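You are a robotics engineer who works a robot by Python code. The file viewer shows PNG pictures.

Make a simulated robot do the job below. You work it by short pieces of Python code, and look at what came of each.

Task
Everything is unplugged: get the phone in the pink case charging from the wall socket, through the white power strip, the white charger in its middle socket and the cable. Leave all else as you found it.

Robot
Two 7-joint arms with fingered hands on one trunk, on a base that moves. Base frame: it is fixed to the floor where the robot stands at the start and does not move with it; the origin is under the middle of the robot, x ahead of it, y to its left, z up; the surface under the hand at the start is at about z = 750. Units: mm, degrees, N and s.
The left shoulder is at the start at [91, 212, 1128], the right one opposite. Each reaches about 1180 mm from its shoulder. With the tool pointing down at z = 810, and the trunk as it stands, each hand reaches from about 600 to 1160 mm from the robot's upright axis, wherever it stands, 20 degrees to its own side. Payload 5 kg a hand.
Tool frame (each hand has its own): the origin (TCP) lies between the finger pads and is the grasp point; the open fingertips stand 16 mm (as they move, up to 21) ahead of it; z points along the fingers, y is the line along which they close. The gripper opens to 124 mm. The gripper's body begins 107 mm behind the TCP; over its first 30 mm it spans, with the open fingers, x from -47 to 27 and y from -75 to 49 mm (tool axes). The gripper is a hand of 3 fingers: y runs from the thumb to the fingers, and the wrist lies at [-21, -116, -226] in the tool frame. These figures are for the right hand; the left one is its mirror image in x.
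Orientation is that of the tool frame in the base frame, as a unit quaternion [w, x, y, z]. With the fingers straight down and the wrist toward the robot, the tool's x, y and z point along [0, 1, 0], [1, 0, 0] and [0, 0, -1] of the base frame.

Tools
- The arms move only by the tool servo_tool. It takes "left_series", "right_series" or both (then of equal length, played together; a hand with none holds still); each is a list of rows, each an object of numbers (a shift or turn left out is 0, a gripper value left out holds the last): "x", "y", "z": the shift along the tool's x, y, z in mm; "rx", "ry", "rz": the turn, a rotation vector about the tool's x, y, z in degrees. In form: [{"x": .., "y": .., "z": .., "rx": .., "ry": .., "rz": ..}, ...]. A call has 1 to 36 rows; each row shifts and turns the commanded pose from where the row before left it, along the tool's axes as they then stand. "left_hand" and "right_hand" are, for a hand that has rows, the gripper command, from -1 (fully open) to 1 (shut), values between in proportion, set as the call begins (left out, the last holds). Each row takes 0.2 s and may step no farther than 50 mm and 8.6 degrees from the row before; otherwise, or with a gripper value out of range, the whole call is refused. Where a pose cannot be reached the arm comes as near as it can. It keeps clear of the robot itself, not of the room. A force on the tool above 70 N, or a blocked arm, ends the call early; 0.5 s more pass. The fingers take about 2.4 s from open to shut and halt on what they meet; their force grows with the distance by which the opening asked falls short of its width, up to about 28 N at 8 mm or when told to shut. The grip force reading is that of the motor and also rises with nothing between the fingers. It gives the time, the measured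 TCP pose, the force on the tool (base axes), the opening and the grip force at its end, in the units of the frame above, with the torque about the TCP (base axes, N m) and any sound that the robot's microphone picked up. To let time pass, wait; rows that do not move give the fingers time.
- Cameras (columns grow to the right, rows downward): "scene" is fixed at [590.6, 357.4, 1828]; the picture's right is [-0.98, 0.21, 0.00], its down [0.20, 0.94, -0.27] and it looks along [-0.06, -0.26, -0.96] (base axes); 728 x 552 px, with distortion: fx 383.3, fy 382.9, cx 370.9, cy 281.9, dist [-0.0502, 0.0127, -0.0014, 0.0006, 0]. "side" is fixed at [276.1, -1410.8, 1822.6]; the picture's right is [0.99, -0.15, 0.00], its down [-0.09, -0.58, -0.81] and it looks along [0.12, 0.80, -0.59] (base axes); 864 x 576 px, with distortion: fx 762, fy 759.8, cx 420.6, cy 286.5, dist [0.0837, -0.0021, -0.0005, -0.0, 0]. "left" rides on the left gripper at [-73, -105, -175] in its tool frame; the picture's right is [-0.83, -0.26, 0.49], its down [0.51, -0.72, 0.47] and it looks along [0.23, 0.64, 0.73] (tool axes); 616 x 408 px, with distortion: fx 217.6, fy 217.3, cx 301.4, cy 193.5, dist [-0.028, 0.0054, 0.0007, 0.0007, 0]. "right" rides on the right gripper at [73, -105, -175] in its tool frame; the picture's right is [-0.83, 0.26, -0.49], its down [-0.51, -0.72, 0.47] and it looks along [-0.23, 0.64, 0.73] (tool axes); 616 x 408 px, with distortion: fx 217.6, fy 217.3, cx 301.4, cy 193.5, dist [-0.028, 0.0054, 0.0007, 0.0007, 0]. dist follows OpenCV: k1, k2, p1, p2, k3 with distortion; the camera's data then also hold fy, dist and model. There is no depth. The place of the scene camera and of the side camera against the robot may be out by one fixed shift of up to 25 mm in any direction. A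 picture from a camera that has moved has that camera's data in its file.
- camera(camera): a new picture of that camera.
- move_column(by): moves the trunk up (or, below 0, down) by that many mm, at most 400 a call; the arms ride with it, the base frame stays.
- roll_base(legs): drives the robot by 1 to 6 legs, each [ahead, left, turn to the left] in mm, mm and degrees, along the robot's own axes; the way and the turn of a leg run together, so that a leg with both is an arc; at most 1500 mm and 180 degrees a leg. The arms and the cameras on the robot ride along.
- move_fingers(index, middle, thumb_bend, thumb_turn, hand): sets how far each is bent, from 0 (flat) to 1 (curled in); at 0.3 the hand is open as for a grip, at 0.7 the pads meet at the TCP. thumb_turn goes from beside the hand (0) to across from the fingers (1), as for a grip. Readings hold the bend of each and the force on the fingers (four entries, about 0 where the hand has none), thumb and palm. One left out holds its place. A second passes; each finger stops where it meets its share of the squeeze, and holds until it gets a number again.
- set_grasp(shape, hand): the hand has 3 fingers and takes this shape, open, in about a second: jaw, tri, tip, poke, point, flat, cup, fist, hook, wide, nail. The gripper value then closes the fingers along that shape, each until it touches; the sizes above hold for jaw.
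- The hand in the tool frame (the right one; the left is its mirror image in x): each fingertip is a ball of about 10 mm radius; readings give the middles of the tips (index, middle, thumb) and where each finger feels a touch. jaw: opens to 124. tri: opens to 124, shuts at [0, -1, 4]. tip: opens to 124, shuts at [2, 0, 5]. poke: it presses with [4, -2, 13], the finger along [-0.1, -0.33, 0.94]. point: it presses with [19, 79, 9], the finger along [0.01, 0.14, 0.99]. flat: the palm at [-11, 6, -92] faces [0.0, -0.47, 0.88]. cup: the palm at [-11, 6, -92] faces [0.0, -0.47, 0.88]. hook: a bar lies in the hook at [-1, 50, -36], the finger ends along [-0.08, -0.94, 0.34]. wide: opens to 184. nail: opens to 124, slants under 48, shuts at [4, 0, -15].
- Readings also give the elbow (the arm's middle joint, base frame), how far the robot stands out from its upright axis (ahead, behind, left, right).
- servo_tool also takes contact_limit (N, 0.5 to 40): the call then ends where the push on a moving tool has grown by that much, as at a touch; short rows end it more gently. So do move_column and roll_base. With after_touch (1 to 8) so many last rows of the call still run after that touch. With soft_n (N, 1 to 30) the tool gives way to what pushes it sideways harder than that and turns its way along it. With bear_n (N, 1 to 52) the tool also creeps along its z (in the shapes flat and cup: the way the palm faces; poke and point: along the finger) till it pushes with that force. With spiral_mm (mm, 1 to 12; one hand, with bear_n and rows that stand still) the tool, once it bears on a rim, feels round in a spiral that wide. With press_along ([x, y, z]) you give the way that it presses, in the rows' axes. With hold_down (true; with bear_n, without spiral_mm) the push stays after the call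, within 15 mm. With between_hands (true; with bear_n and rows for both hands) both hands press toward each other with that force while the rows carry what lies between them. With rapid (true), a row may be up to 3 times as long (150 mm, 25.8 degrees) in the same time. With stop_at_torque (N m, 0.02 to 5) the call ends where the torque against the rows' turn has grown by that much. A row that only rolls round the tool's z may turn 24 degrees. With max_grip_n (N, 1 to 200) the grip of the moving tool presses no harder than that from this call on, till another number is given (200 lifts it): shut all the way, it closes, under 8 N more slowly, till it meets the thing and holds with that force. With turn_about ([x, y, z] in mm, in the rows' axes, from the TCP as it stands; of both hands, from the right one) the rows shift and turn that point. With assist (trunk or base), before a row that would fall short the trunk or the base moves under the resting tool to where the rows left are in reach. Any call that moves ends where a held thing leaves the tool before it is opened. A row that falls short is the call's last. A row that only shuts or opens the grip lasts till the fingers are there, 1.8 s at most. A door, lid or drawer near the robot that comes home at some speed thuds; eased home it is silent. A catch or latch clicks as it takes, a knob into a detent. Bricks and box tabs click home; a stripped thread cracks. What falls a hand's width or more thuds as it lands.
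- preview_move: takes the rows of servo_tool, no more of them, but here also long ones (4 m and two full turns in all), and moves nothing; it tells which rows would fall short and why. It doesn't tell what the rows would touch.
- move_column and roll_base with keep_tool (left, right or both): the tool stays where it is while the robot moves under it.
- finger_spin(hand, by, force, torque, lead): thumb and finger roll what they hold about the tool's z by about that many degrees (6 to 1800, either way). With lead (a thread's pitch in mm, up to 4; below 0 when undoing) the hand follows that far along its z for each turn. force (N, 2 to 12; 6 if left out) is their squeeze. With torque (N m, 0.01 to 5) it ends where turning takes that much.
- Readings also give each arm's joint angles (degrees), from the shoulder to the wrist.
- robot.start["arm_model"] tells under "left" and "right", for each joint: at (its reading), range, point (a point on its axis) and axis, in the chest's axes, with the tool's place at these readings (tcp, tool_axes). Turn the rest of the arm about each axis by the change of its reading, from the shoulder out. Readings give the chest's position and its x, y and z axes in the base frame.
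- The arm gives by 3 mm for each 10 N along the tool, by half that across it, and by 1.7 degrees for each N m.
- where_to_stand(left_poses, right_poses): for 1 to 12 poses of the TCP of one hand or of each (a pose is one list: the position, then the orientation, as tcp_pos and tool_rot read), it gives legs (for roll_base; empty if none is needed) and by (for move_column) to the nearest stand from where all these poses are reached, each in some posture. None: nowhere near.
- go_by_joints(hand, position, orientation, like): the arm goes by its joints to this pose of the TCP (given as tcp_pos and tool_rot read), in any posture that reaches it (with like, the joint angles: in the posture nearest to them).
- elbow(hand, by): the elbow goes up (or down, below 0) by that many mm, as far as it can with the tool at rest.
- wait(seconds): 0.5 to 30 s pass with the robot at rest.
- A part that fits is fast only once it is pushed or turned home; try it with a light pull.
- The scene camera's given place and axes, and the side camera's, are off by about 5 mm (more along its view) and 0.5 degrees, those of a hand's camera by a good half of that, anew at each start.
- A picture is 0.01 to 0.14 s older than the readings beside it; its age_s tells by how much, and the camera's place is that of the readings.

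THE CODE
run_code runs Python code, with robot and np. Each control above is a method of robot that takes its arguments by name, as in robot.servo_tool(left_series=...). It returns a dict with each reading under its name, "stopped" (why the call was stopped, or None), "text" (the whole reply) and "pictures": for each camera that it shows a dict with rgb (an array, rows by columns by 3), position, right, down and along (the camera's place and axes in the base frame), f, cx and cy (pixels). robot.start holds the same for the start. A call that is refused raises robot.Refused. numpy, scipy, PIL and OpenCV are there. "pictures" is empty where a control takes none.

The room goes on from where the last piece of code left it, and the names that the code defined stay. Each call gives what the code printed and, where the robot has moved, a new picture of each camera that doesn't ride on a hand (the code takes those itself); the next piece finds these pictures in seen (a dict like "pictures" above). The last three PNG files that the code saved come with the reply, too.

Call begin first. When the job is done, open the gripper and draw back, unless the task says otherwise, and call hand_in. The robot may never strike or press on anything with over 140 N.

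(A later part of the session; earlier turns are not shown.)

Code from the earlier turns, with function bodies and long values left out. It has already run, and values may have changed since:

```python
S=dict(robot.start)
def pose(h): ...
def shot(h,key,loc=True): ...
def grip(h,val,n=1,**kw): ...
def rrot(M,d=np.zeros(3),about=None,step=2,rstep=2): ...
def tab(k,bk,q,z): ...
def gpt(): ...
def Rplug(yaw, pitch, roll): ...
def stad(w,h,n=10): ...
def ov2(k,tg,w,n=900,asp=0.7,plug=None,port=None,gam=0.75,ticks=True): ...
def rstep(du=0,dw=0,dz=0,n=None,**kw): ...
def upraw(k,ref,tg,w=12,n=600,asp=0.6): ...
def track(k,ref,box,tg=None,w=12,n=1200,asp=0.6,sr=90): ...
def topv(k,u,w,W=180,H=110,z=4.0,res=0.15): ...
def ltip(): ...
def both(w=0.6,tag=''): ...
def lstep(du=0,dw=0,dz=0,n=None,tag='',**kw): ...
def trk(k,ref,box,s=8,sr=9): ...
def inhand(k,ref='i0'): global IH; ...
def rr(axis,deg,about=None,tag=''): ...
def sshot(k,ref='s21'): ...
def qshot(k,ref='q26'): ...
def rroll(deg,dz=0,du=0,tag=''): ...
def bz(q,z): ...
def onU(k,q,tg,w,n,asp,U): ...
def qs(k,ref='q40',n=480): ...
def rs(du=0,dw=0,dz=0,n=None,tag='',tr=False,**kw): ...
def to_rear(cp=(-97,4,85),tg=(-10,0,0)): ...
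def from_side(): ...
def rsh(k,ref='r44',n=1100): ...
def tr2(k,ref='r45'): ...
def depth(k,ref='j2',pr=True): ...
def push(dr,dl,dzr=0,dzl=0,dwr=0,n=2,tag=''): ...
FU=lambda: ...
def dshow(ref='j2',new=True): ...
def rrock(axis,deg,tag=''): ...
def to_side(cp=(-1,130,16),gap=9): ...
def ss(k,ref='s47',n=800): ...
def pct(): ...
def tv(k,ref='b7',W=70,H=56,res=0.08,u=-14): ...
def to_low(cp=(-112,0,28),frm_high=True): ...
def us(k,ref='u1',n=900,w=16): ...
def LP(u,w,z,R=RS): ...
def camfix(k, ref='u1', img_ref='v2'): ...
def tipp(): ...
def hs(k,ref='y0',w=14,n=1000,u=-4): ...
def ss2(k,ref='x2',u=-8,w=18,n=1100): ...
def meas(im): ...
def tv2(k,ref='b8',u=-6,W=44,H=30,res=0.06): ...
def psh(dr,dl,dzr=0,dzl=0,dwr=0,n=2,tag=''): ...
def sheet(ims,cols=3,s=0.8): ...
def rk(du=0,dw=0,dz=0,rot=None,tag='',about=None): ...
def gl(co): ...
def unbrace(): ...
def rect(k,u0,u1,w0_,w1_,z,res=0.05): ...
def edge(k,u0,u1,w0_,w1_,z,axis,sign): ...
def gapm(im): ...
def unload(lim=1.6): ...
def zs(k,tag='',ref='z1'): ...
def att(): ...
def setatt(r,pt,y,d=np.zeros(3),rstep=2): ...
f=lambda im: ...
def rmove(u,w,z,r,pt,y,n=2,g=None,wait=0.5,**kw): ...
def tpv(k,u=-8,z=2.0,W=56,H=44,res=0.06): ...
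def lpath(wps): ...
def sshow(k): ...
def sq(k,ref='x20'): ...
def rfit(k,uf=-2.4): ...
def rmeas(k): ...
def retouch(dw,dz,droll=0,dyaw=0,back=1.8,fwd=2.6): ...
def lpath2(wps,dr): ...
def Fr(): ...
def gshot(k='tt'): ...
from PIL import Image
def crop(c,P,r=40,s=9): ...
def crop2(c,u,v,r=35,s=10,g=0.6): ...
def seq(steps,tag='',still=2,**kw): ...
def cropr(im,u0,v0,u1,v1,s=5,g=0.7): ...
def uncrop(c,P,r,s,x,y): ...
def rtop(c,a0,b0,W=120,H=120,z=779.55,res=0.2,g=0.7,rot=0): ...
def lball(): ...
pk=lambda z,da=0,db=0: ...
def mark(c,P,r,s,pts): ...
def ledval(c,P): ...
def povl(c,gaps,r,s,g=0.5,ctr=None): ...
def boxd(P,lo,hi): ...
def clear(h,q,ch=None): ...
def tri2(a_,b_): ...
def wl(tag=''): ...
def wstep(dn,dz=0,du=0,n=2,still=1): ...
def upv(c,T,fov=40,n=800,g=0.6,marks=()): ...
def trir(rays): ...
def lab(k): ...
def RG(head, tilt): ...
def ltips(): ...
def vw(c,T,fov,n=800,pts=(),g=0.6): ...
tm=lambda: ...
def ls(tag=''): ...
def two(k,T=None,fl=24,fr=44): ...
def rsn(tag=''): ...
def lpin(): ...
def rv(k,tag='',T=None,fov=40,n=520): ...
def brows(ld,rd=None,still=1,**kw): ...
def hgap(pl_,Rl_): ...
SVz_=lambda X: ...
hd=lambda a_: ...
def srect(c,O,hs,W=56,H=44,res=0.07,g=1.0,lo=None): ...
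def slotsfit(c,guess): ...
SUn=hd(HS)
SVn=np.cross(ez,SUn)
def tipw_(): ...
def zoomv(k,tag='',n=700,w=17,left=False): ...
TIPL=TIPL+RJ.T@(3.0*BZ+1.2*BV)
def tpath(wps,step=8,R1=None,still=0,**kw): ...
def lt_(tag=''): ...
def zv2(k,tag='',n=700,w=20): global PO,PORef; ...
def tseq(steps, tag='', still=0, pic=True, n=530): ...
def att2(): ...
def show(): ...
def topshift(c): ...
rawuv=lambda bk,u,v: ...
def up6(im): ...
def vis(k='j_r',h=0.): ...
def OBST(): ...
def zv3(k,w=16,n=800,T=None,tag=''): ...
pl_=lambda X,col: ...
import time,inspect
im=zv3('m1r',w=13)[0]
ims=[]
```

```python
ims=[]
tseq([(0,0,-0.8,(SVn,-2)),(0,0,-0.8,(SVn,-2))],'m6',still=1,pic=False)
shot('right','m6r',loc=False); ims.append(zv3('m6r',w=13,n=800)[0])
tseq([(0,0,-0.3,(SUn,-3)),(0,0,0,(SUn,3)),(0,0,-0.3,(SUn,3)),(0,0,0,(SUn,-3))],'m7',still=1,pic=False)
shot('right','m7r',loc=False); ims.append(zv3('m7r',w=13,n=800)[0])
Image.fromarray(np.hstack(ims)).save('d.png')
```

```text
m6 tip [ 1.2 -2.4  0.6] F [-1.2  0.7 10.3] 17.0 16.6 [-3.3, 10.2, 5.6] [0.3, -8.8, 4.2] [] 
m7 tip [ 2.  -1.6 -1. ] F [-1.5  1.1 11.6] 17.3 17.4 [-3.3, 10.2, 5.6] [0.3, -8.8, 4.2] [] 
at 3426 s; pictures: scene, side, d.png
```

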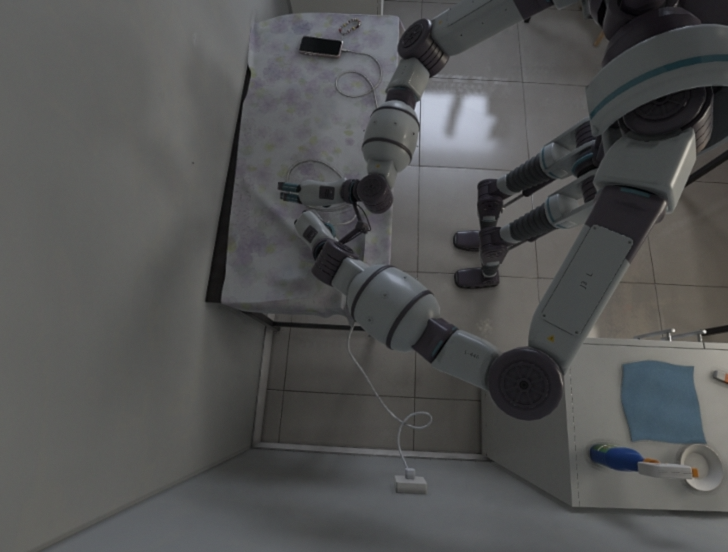

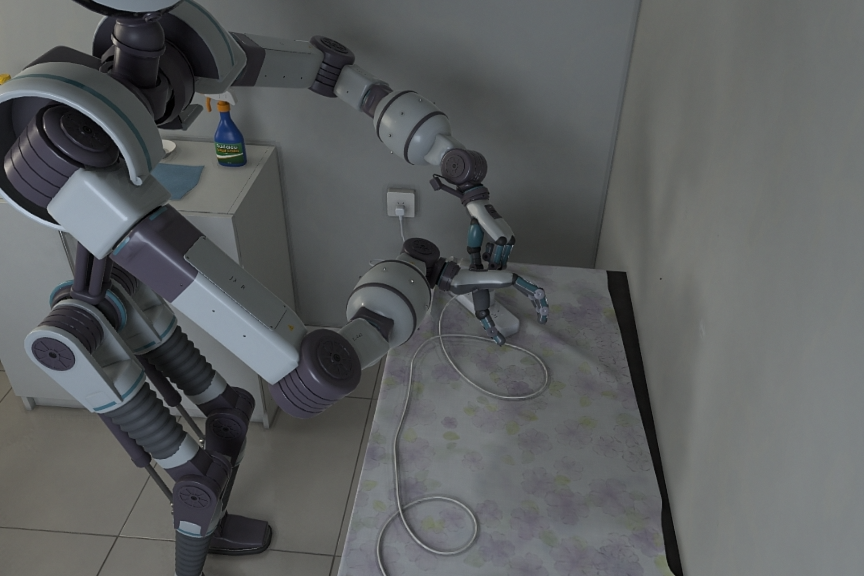

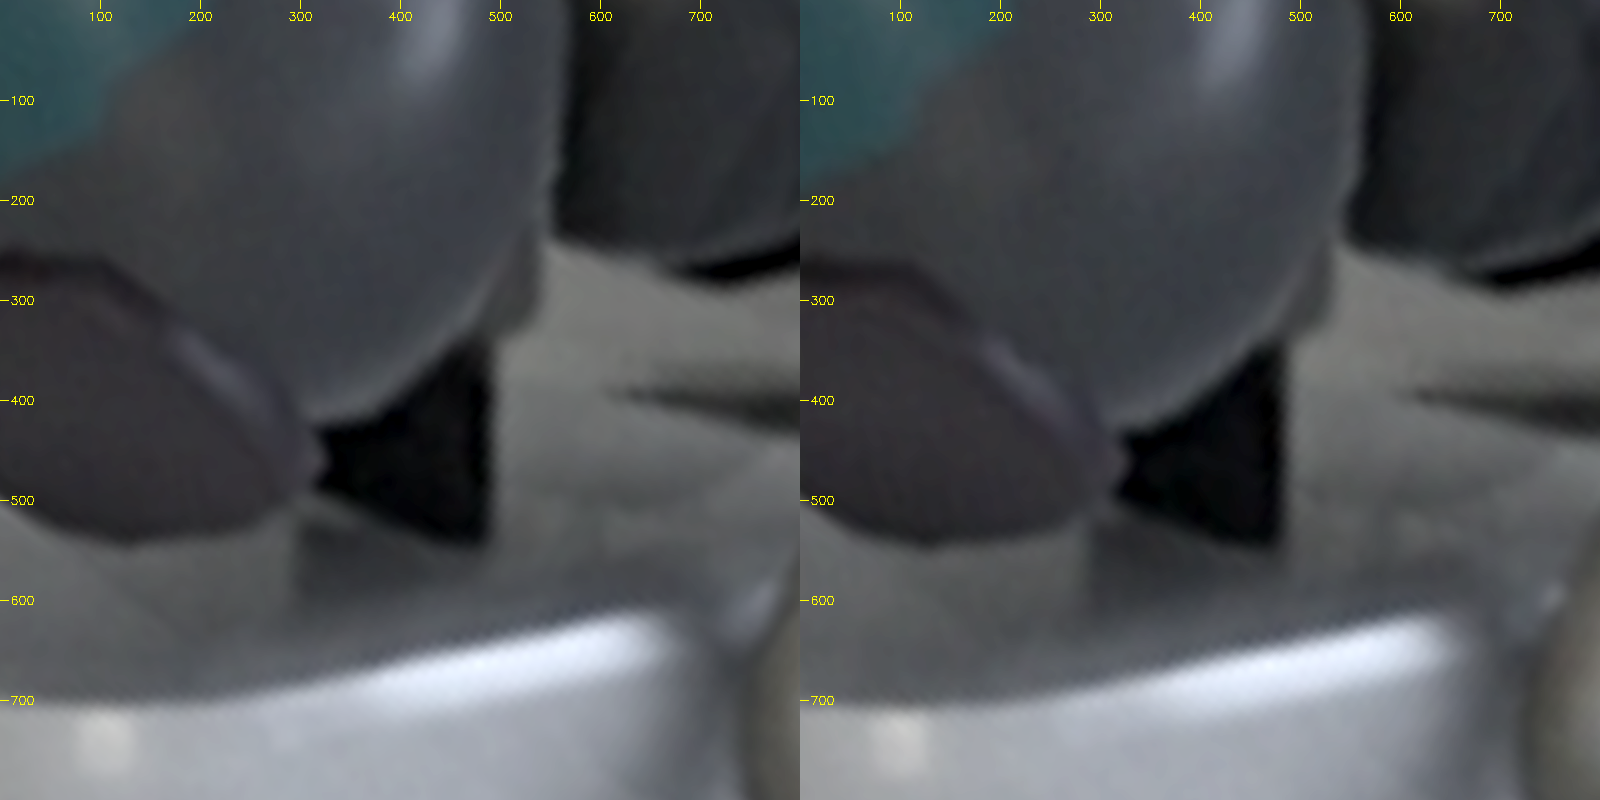

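```python
ims=[]
tseq([(0,0,3.0,None),(-0.5,0.3,3.2,(SVn,1.5)),(0.65,1.4,0,None)],'m8',still=1,pic=False)
shot('right','m8r',loc=False); ims.append(zv3('m8r',w=13,n=800)[0])
tseq([(0,0,-1.2,None),(0,0,-1.2,None)],'m9',still=1,pic=False)
shot('right','m9r',loc=False); ims.append(zv3('m9r',w=13,n=800)[0])
Image.fromarray(np.hstack(ims)).save('d.png')
```

```text
m8 tip [-1.  -1.6  1.3] F [-0.4 -1.1  0.2] 14.9 15.0 [-3.3, 10.2, 5.6] [1.2, -9.7, 4.3] [] 
m9 tip [ 2.  -1.3  0. ] F [0.9 0.9 2.8] 16.1 15.1 [-3.3, 10.2, 5.6] [1.2, -9.7, 4.3] [] 
at 3428 s; pictures: scene, side, d.png
```

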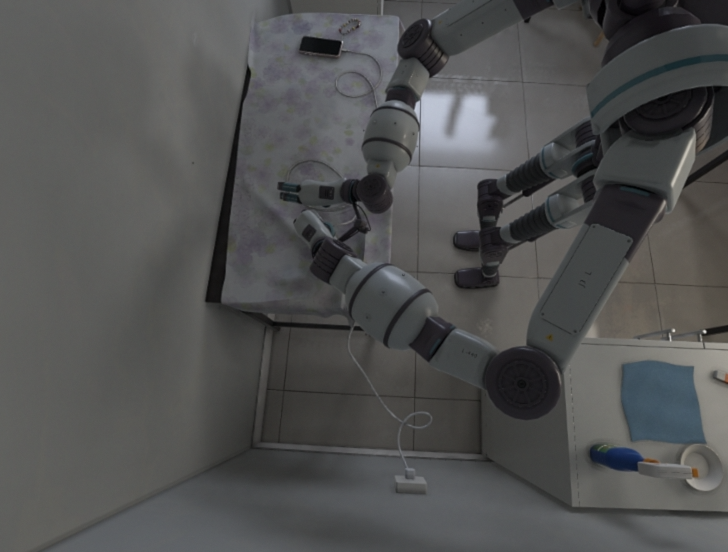

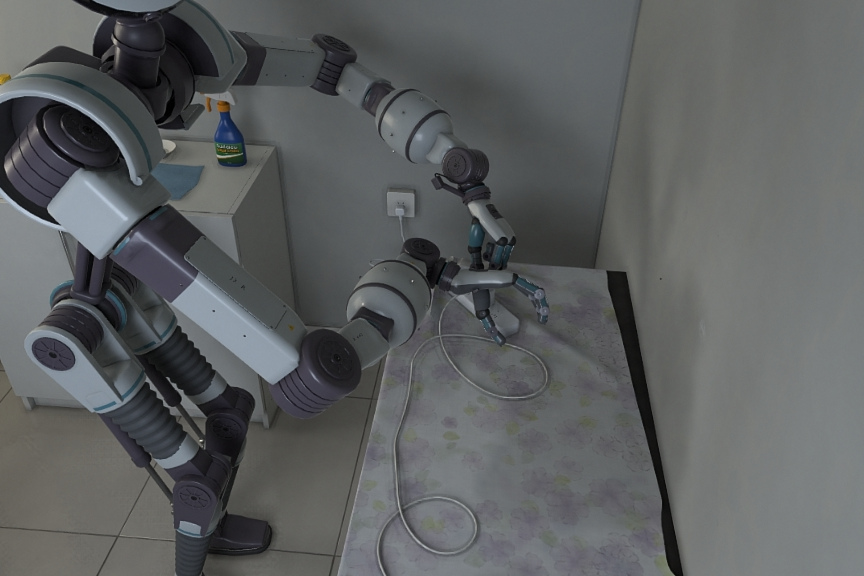

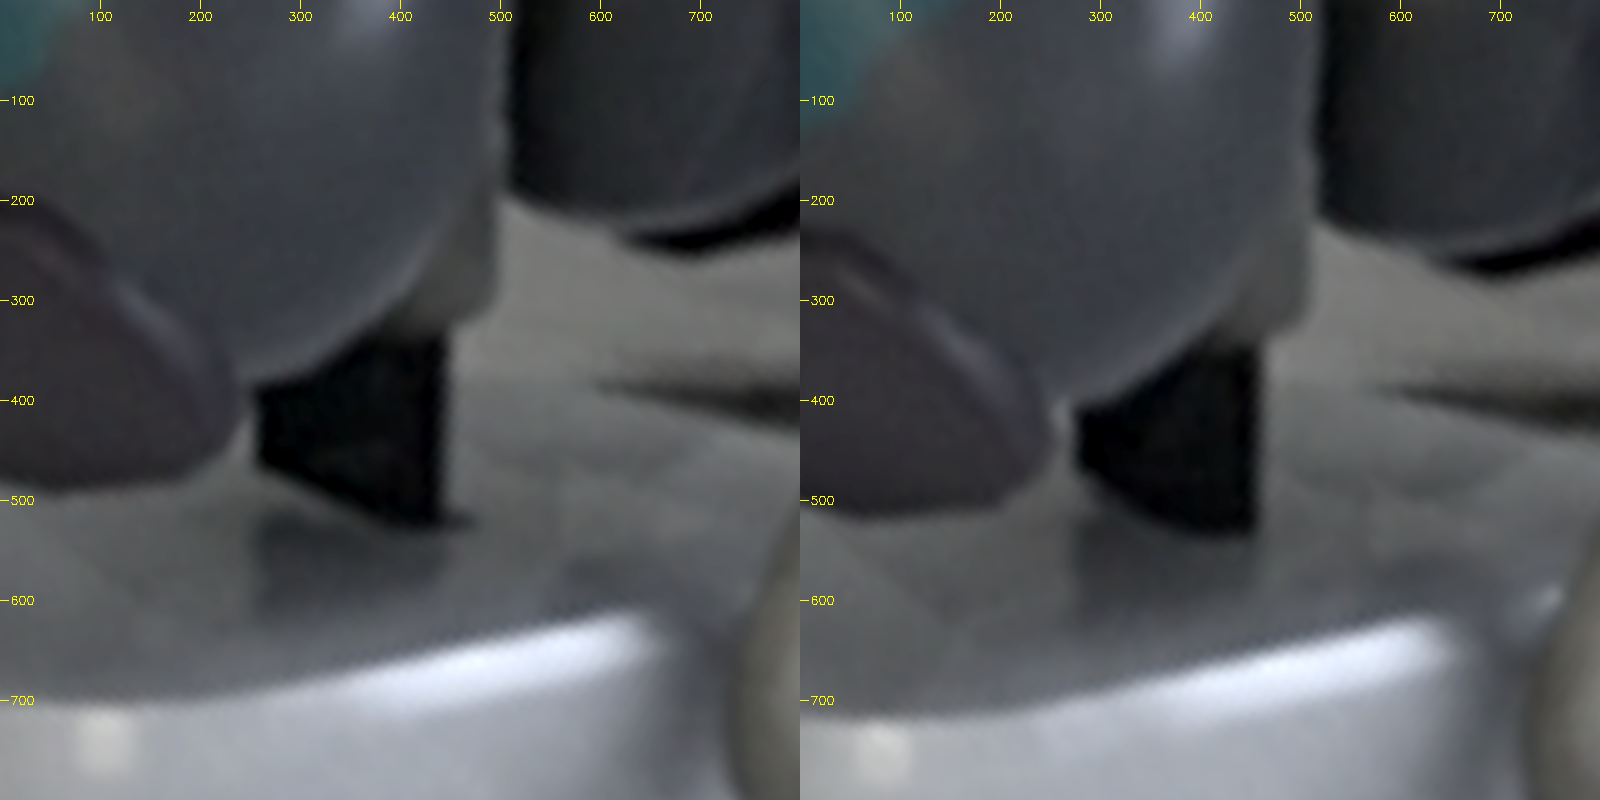

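```python
ims=[]
tseq([(-0.2,-0.3,-1.2,None),(0,0,-1.2,None)],'m10',still=1,pic=False)
shot('right','m10r',loc=False); ims.append(zv3('m10r',w=13,n=800)[0])
tseq([(0,0,-0.8,(SUn,-3)),(0,0,-0.6,(SVn,-2.5)),(0,0,-0.4,(SVn,2.5)),(0,0,0,(SVn,2.5)),(0,0,0,(SVn,-2.5))],'m11',still=1,pic=False)
shot('right','m11r',loc=False); ims.append(zv3('m11r',w=13,n=800)[0])
Image.fromarray(np.hstack(ims)).save('d.png')
```

```text
m10 tip [ 2.1 -1.5 -0.4] F [-0.2  0.2  7.2] 16.5 15.8 [-3.3, 10.2, 5.6] [1.2, -9.7, 4.3] [] 
m11 tip [ 0.5 -2.1 -1.8] F [ 0.7 -0.3  8.1] 17.0 16.0 [-3.3, 10.2, 5.6] [1.2, -9.7, 4.3] [] 
at 3430 s; pictures: scene, side, d.png
```

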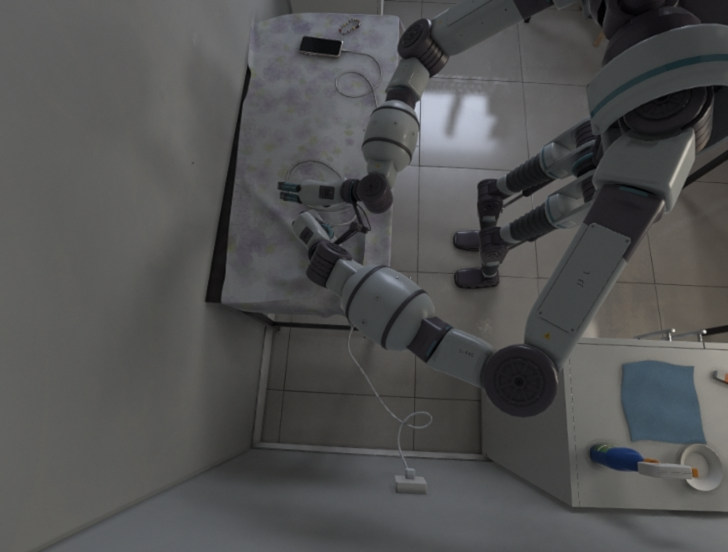

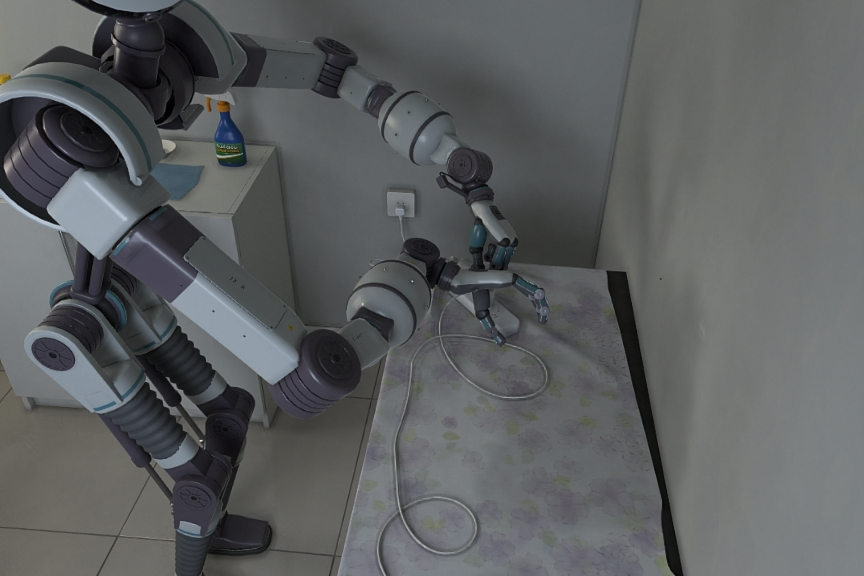

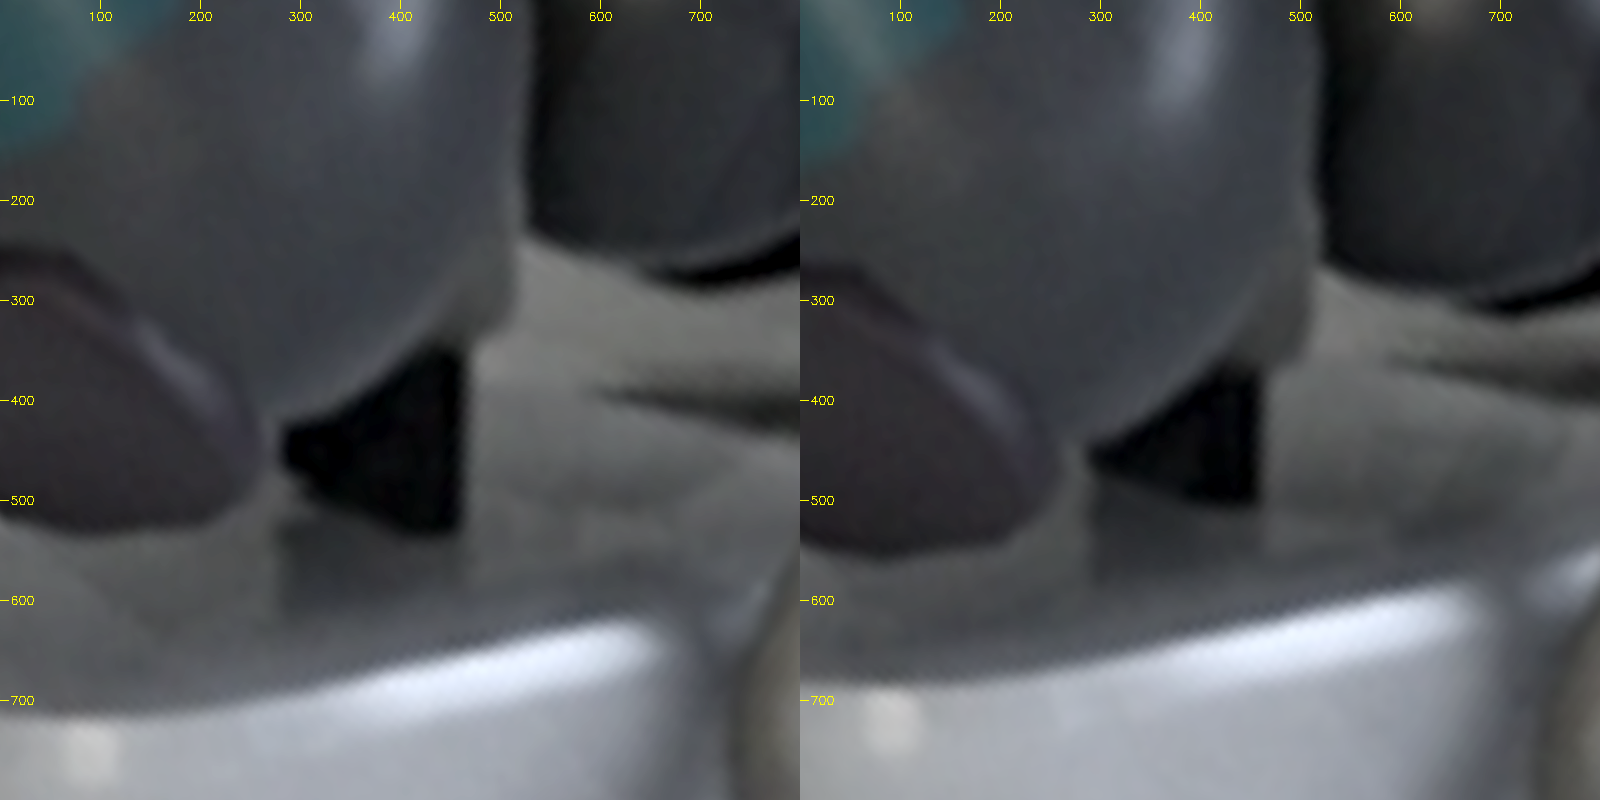

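```python
ims=[]
for c in range(3):
    F=tseq([(0,0,-1.0,(SVn,-3)),(0,0,-0.3,(SVn,3)),(0,0,-0.5,(SVn,3)),(0,0,0,(SVn,-3))],'m12_%d'%c,still=0,pic=False)
    if 'snap' in str(S.get('text','')).lower() or F>17: break
shot('right','m12r',loc=False); ims.append(zv3('m12r',w=13,n=800)[0])
Image.fromarray(np.hstack(ims)).save('d.png')
```

```text
m12_0 tip [ 1.9 -2.  -3.5] F [-0.4 -2.7 13.2] 17.8 19.6 [-3.3, 10.2, 5.6] [1.2, -9.7, 4.3] [] 
m12_1 tip [ 0.9 -3.  -2.9] F [-1.5 -0.6 11.8] 16.1 23.5 [-3.3, 10.2, 5.6] [-1.1, -8.3, 4.0] [] 
m12_2 tip [-0.3 -0.9 -3.2] F [-4.6 -0.4 16.2] 15.4 30.5 [-3.3, 10.2, 5.6] [-0.9, -10.1, 3.9] [] 
at 3434 s; pictures: scene, side, d.png
```

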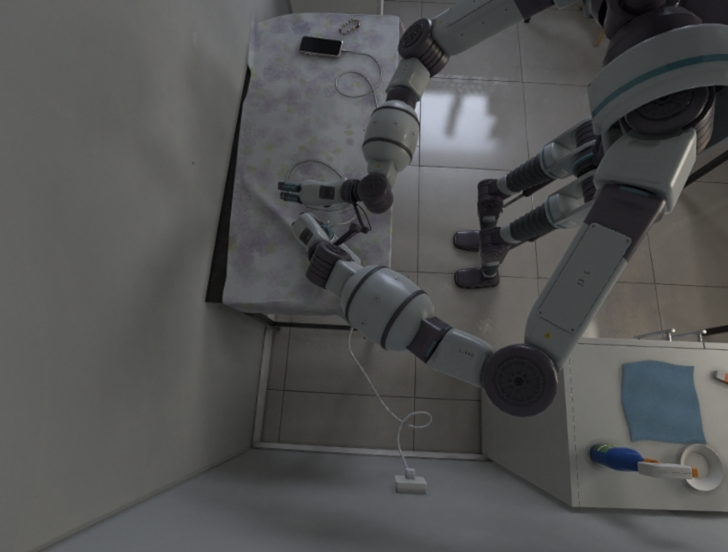

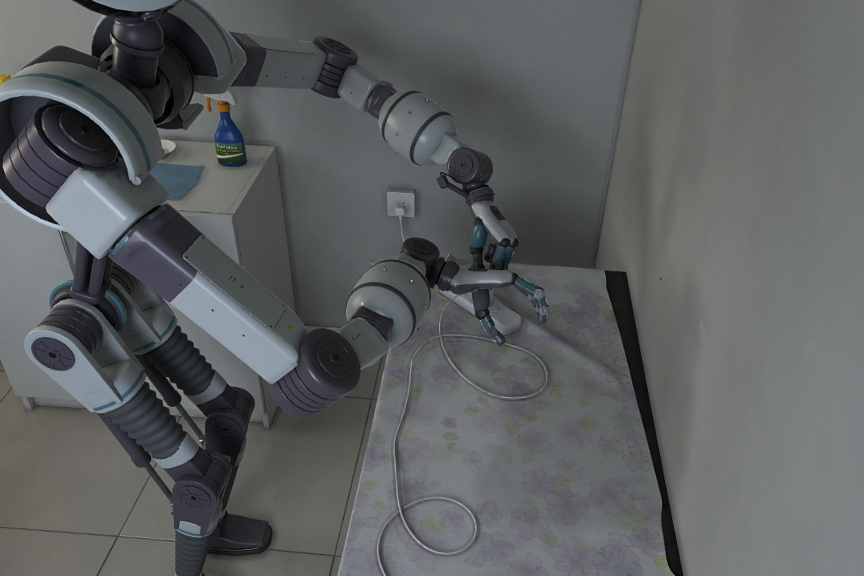

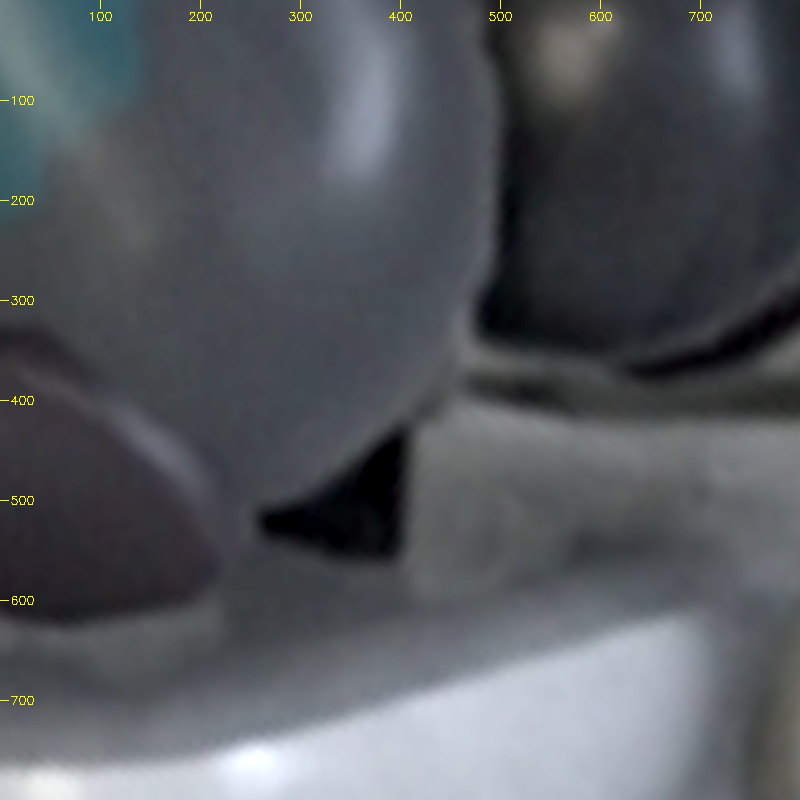

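```python
ims=[]
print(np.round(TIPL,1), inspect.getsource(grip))
tseq([(0,0,2.6,None),(0,0,2.6,None)],'n1',still=0,pic=False)
grip('left',0.8,1); lt_('open')
tseq([(0,0,3.5,None),(0,0,3.5,None)],'n2',still=0,pic=False)
shot('right','n2r',loc=False); ims.append(zv3('n2r',w=22,n=800)[0])
grip('left',1,2,max_grip_n=14); lt_('shut')
shot('right','n3r',loc=False); ims.append(zv3('n3r',w=22,n=800)[0])
Image.fromarray(np.hstack(ims)).save('d.png')
print(S['left_opening'] if 'left_opening' in S else [k for k in S if 'open' in k])
```

```text
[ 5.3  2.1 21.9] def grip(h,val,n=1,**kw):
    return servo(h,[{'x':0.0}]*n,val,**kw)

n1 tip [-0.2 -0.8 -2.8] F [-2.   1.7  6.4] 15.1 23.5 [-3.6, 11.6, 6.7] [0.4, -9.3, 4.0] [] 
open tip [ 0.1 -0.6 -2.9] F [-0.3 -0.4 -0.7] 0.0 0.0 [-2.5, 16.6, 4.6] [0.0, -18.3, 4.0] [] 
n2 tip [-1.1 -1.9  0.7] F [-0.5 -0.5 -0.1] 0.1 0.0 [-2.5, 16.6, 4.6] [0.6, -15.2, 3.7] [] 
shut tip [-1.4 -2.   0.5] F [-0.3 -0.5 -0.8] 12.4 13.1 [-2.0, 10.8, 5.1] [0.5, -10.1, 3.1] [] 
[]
at 3441 s; pictures: scene, side, d.png
```

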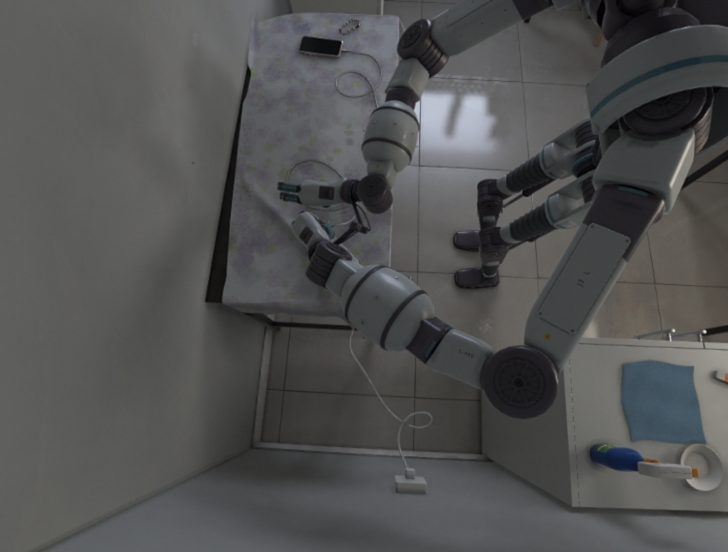

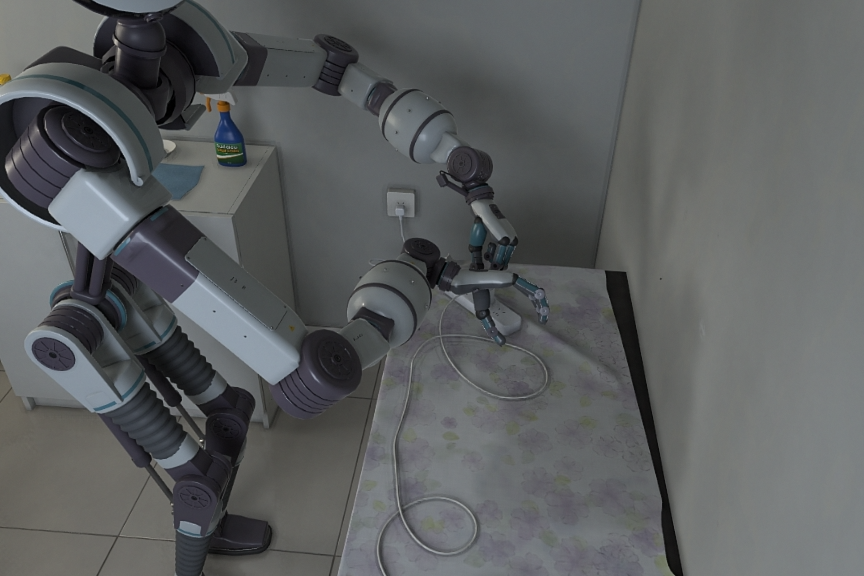

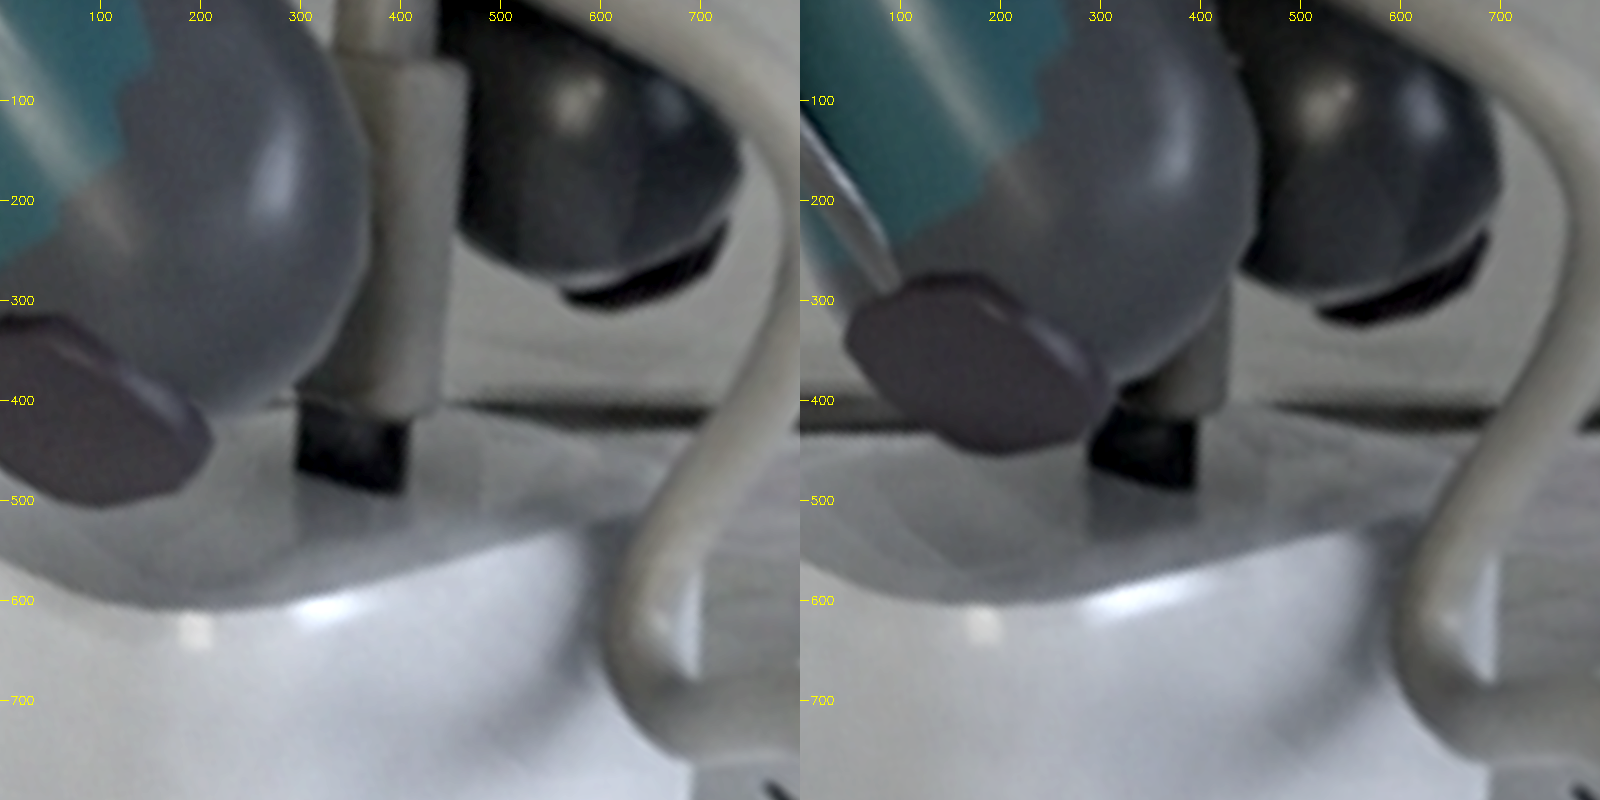

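```python
ims=[]
grip('left',0.82,1)
tseq([(0,0,3.5,None)],'n4',still=0,pic=False)
grip('left',1,1,max_grip_n=18); lt_('shut')
TIPL=TIPL+pose('left')[1].T@np.array([0,0,-5.0])
F=tseq([(0,0,-2.0,None),(0,0,-2.0,None),(0,0,-2.0,None)],'n5',still=0,pic=False)
shot('right','n5r',loc=False); ims.append(zv3('n5r',w=22,n=800)[0])
F=tseq([(0,0,-1.0,(SVn,-2.5)),(0,0,-0.5,(SVn,2.5)),(0,0,-0.5,(SUn,-2.5)),(0,0,-0.5,(SUn,2.5))],'n6',still=0,pic=False)
shot('right','n6r',loc=False); ims.append(zv3('n6r',w=22,n=800)[0])
Image.fromarray(np.hstack(ims)).save('d.png')
```

```text
n4 tip [-0.  -2.1  4.7] F [ 0.1 -0.2  0.2] 0.1 0.0 [-3.0, 14.6, 4.6] [0.0, -16.5, 3.0] [] 
shut tip [-0.1 -1.9  4.4] F [-1.1 -0.5  0.4] 14.2 14.7 [-3.0, 10.1, 5.7] [0.1, -9.3, 2.9] [] 
n5 tip [ 0.3 -2.5 -1.8] F [-0.9 -1.  10.2] 16.7 18.0 [-3.0, 10.1, 5.7] [0.1, -9.3, 2.9] [] 
n6 tip [ 1.6 -2.1 -2.2] F [ 1.3 -0.7 13.2] 17.9 18.8 [-3.0, 10.1, 5.7] [-0.4, -9.9, 2.4] [] 
at 3447 s; pictures: scene, side, d.png
```

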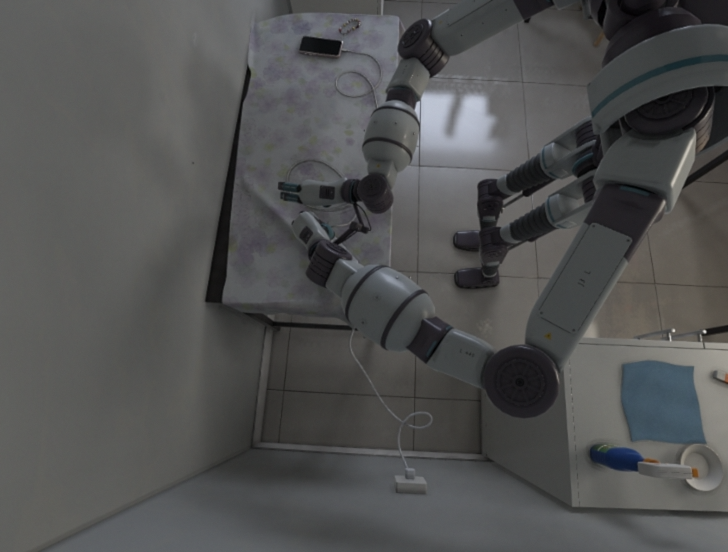

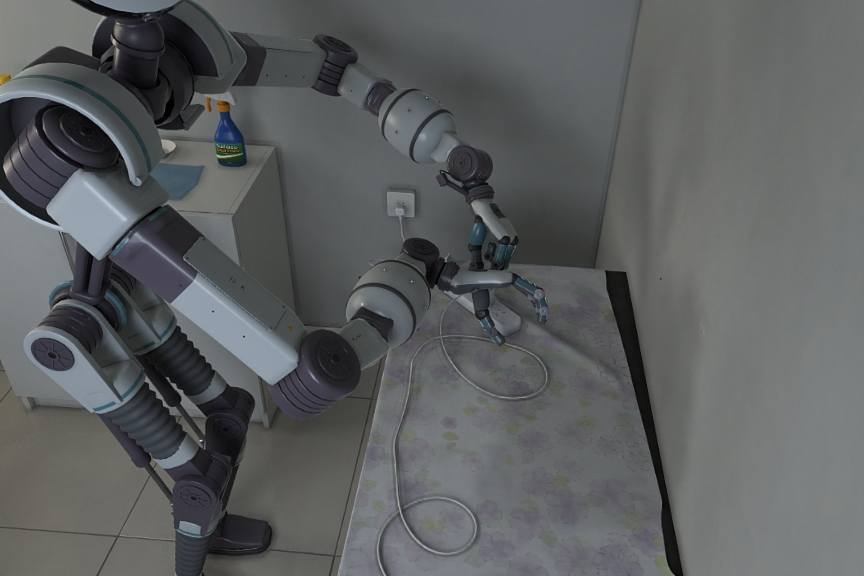

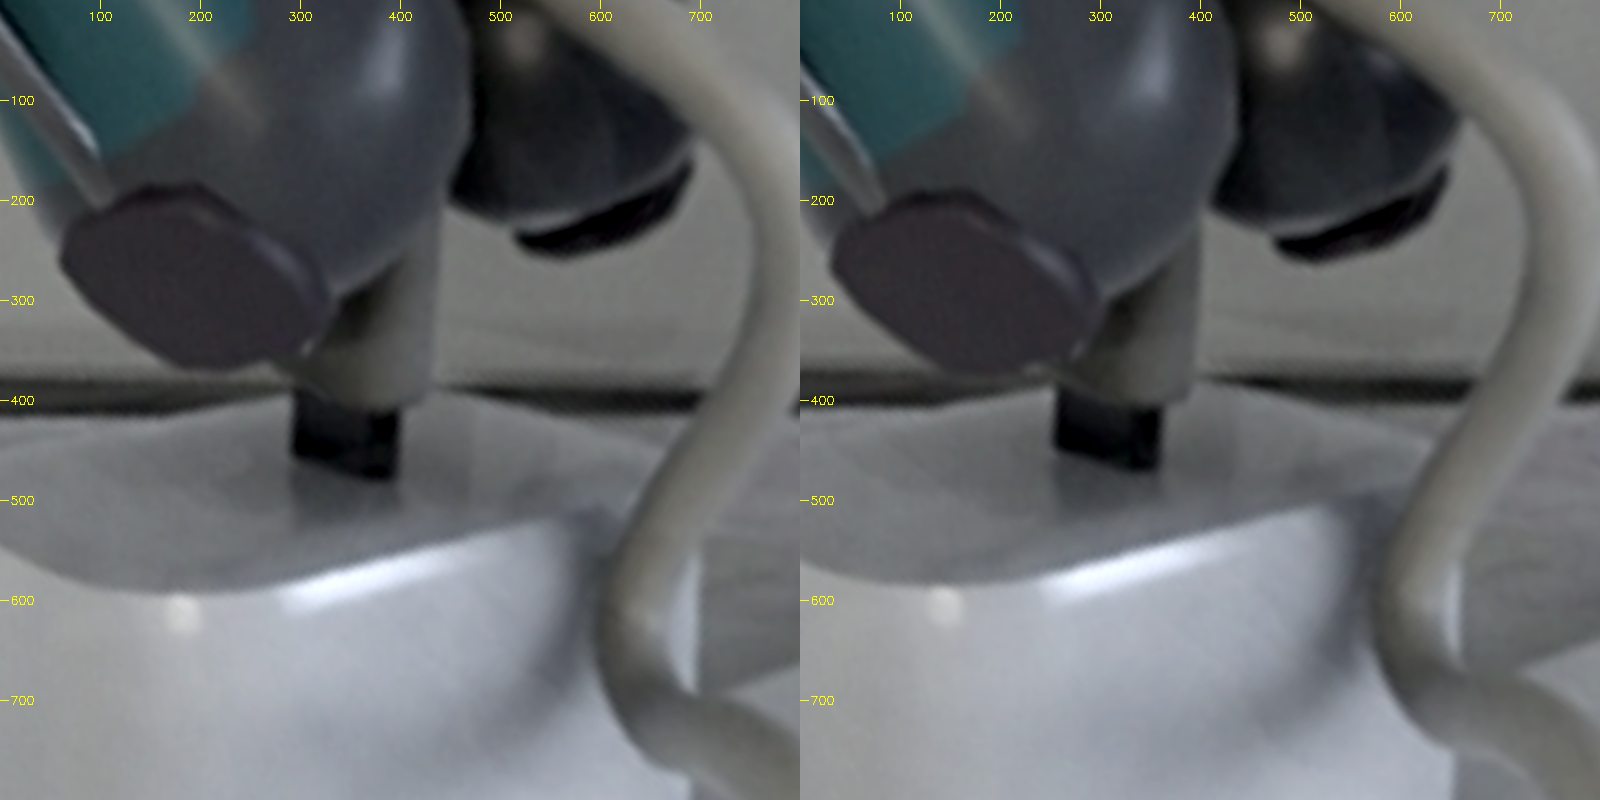

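```python
ims=[]
for c in range(2):
    F=tseq([(0,0,-1.2,(SVn,-4)),(0,0,-0.4,(SVn,4)),(0,0,-0.6,(SVn,4)),(0,0,-0.2,(SVn,-4))],'n7_%d'%c,still=0,pic=False)
    shot('right','n7r',loc=False); ims.append(zv3('n7r',w=22,n=800)[0])
    if 'snap' in str(S.get('text','')).lower() or F>21: break
Image.fromarray(np.hstack(ims)).save('d.png')
```

```text
n7_0 tip [ 2.6 -0.4 -2.9] F [-0.2 -1.2 14. ] 18.3 19.7 [-2.9, 8.8, 3.0] [-0.4, -9.9, 2.4] [] 
n7_1 tip [ 1.9 -2.2 -4.6] F [-1.1 -2.4 17.6] 18.8 20.5 [-2.9, 8.8, 3.0] [-0.4, -9.9, 2.4] [] 
at 3450 s; pictures: scene, side, d.png
```

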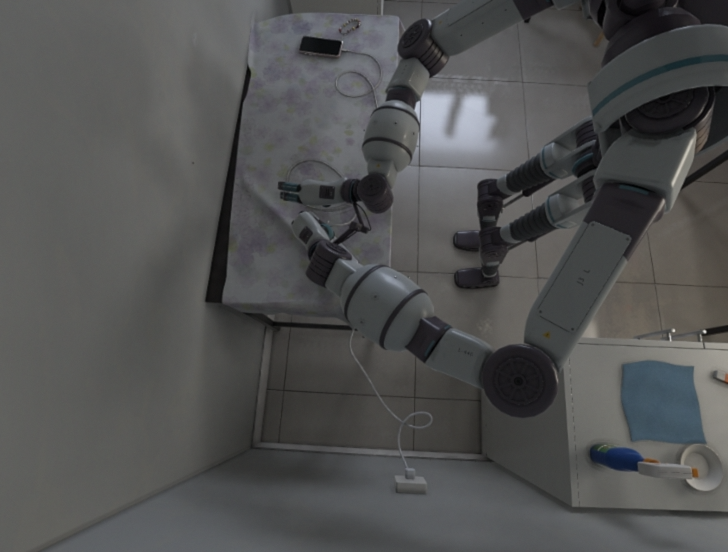

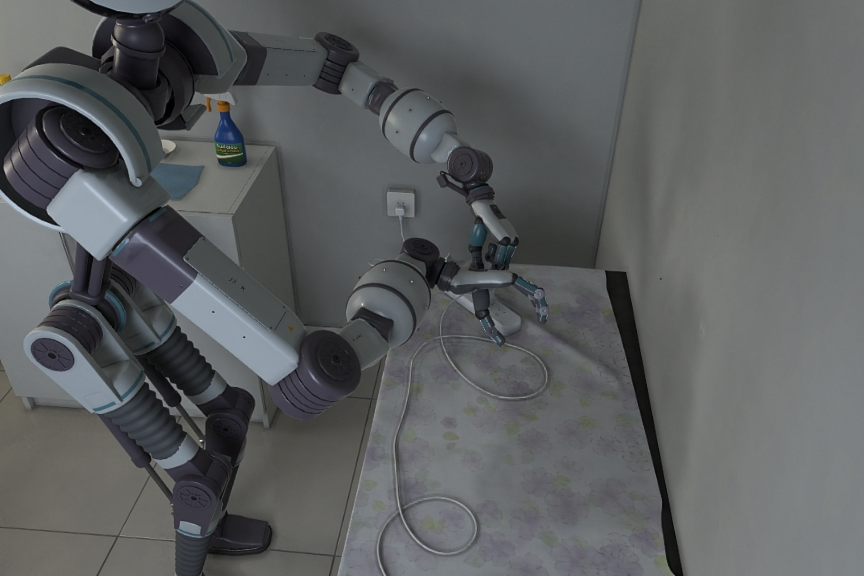

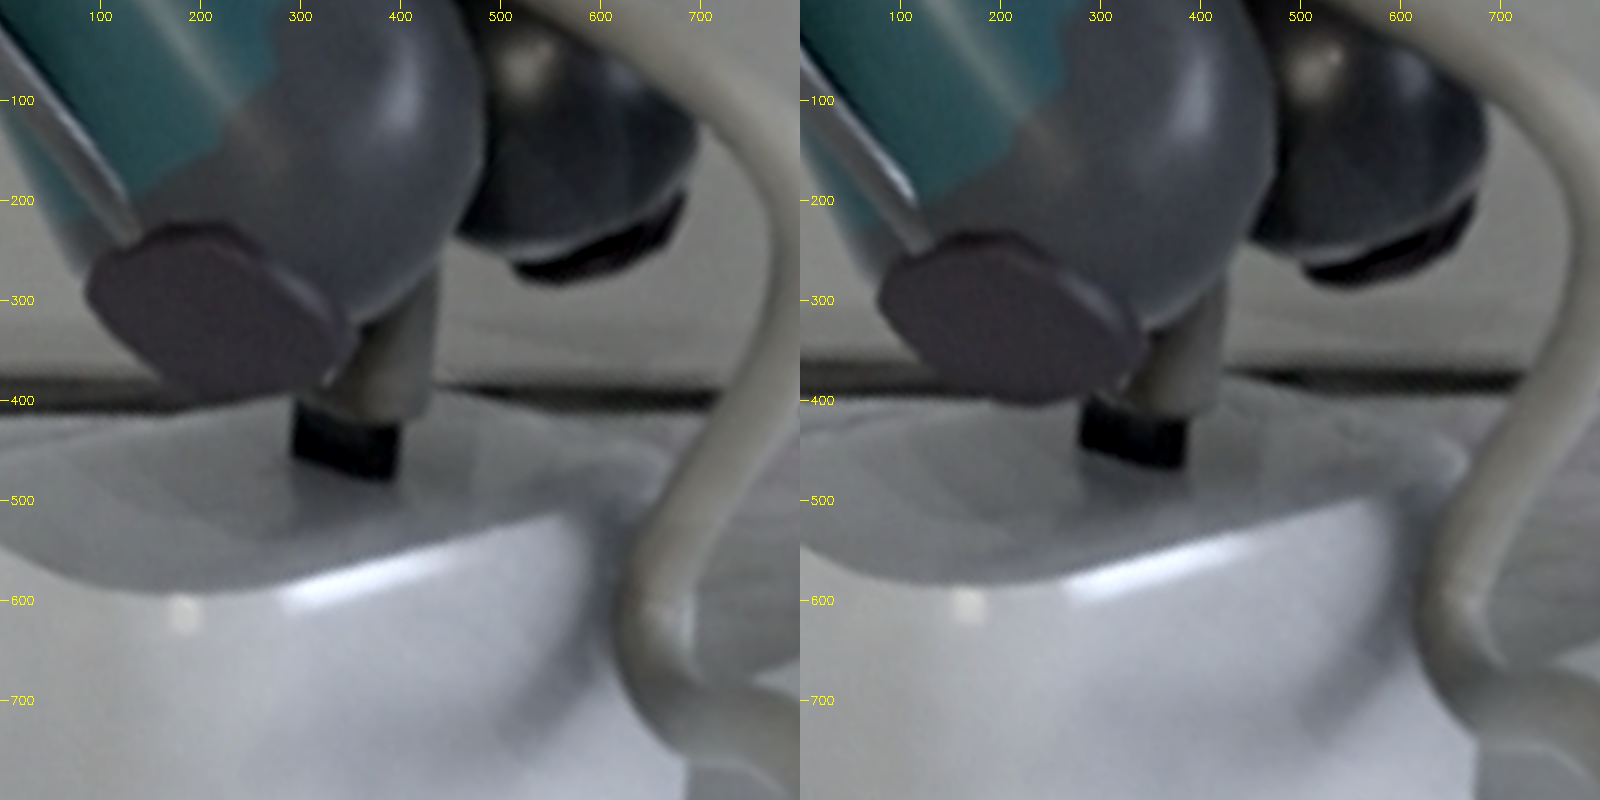

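```python
ims=[]
grip('left',1,1,max_grip_n=24)
for c in range(3):
    F=tseq([(0,0,-0.8,(SVn,-4.5)),(0,0,-0.3,(SVn,3.5)),(0,0,-0.4,(SVn,4)),(0,0,-0.2,(SVn,-4))],'n8_%d'%c,still=0,pic=False)
    shot('right','n8r',loc=False); ims.append(zv3('n8r',w=22,n=800)[0][:,100:630])
    if 'snap' in str(S.get('text','')).lower() or F>26: break
Image.fromarray(np.hstack(ims)).save('d.png')
```

```text
n8_0 tip [ 1.9 -2.5 -6.2] F [ 0.4 -1.9 16.2] 23.0 24.5 [-3.8, 10.4, 4.2] [-0.7, -8.3, 2.0] [] 
n8_1 tip [ 3.5 -2.2 -6.8] F [-1.3 -1.8 16.2] 22.8 25.7 [-3.8, 10.4, 4.2] [-0.7, -8.3, 2.0] [] 
n8_2 tip [ 2.  -2.6 -9. ] F [ 1.1 -3.1 17.8] 23.6 24.1 [-3.8, 10.4, 4.2] [-1.3, -7.9, 3.1] [] 
at 3454 s; pictures: scene, side, d.png
```

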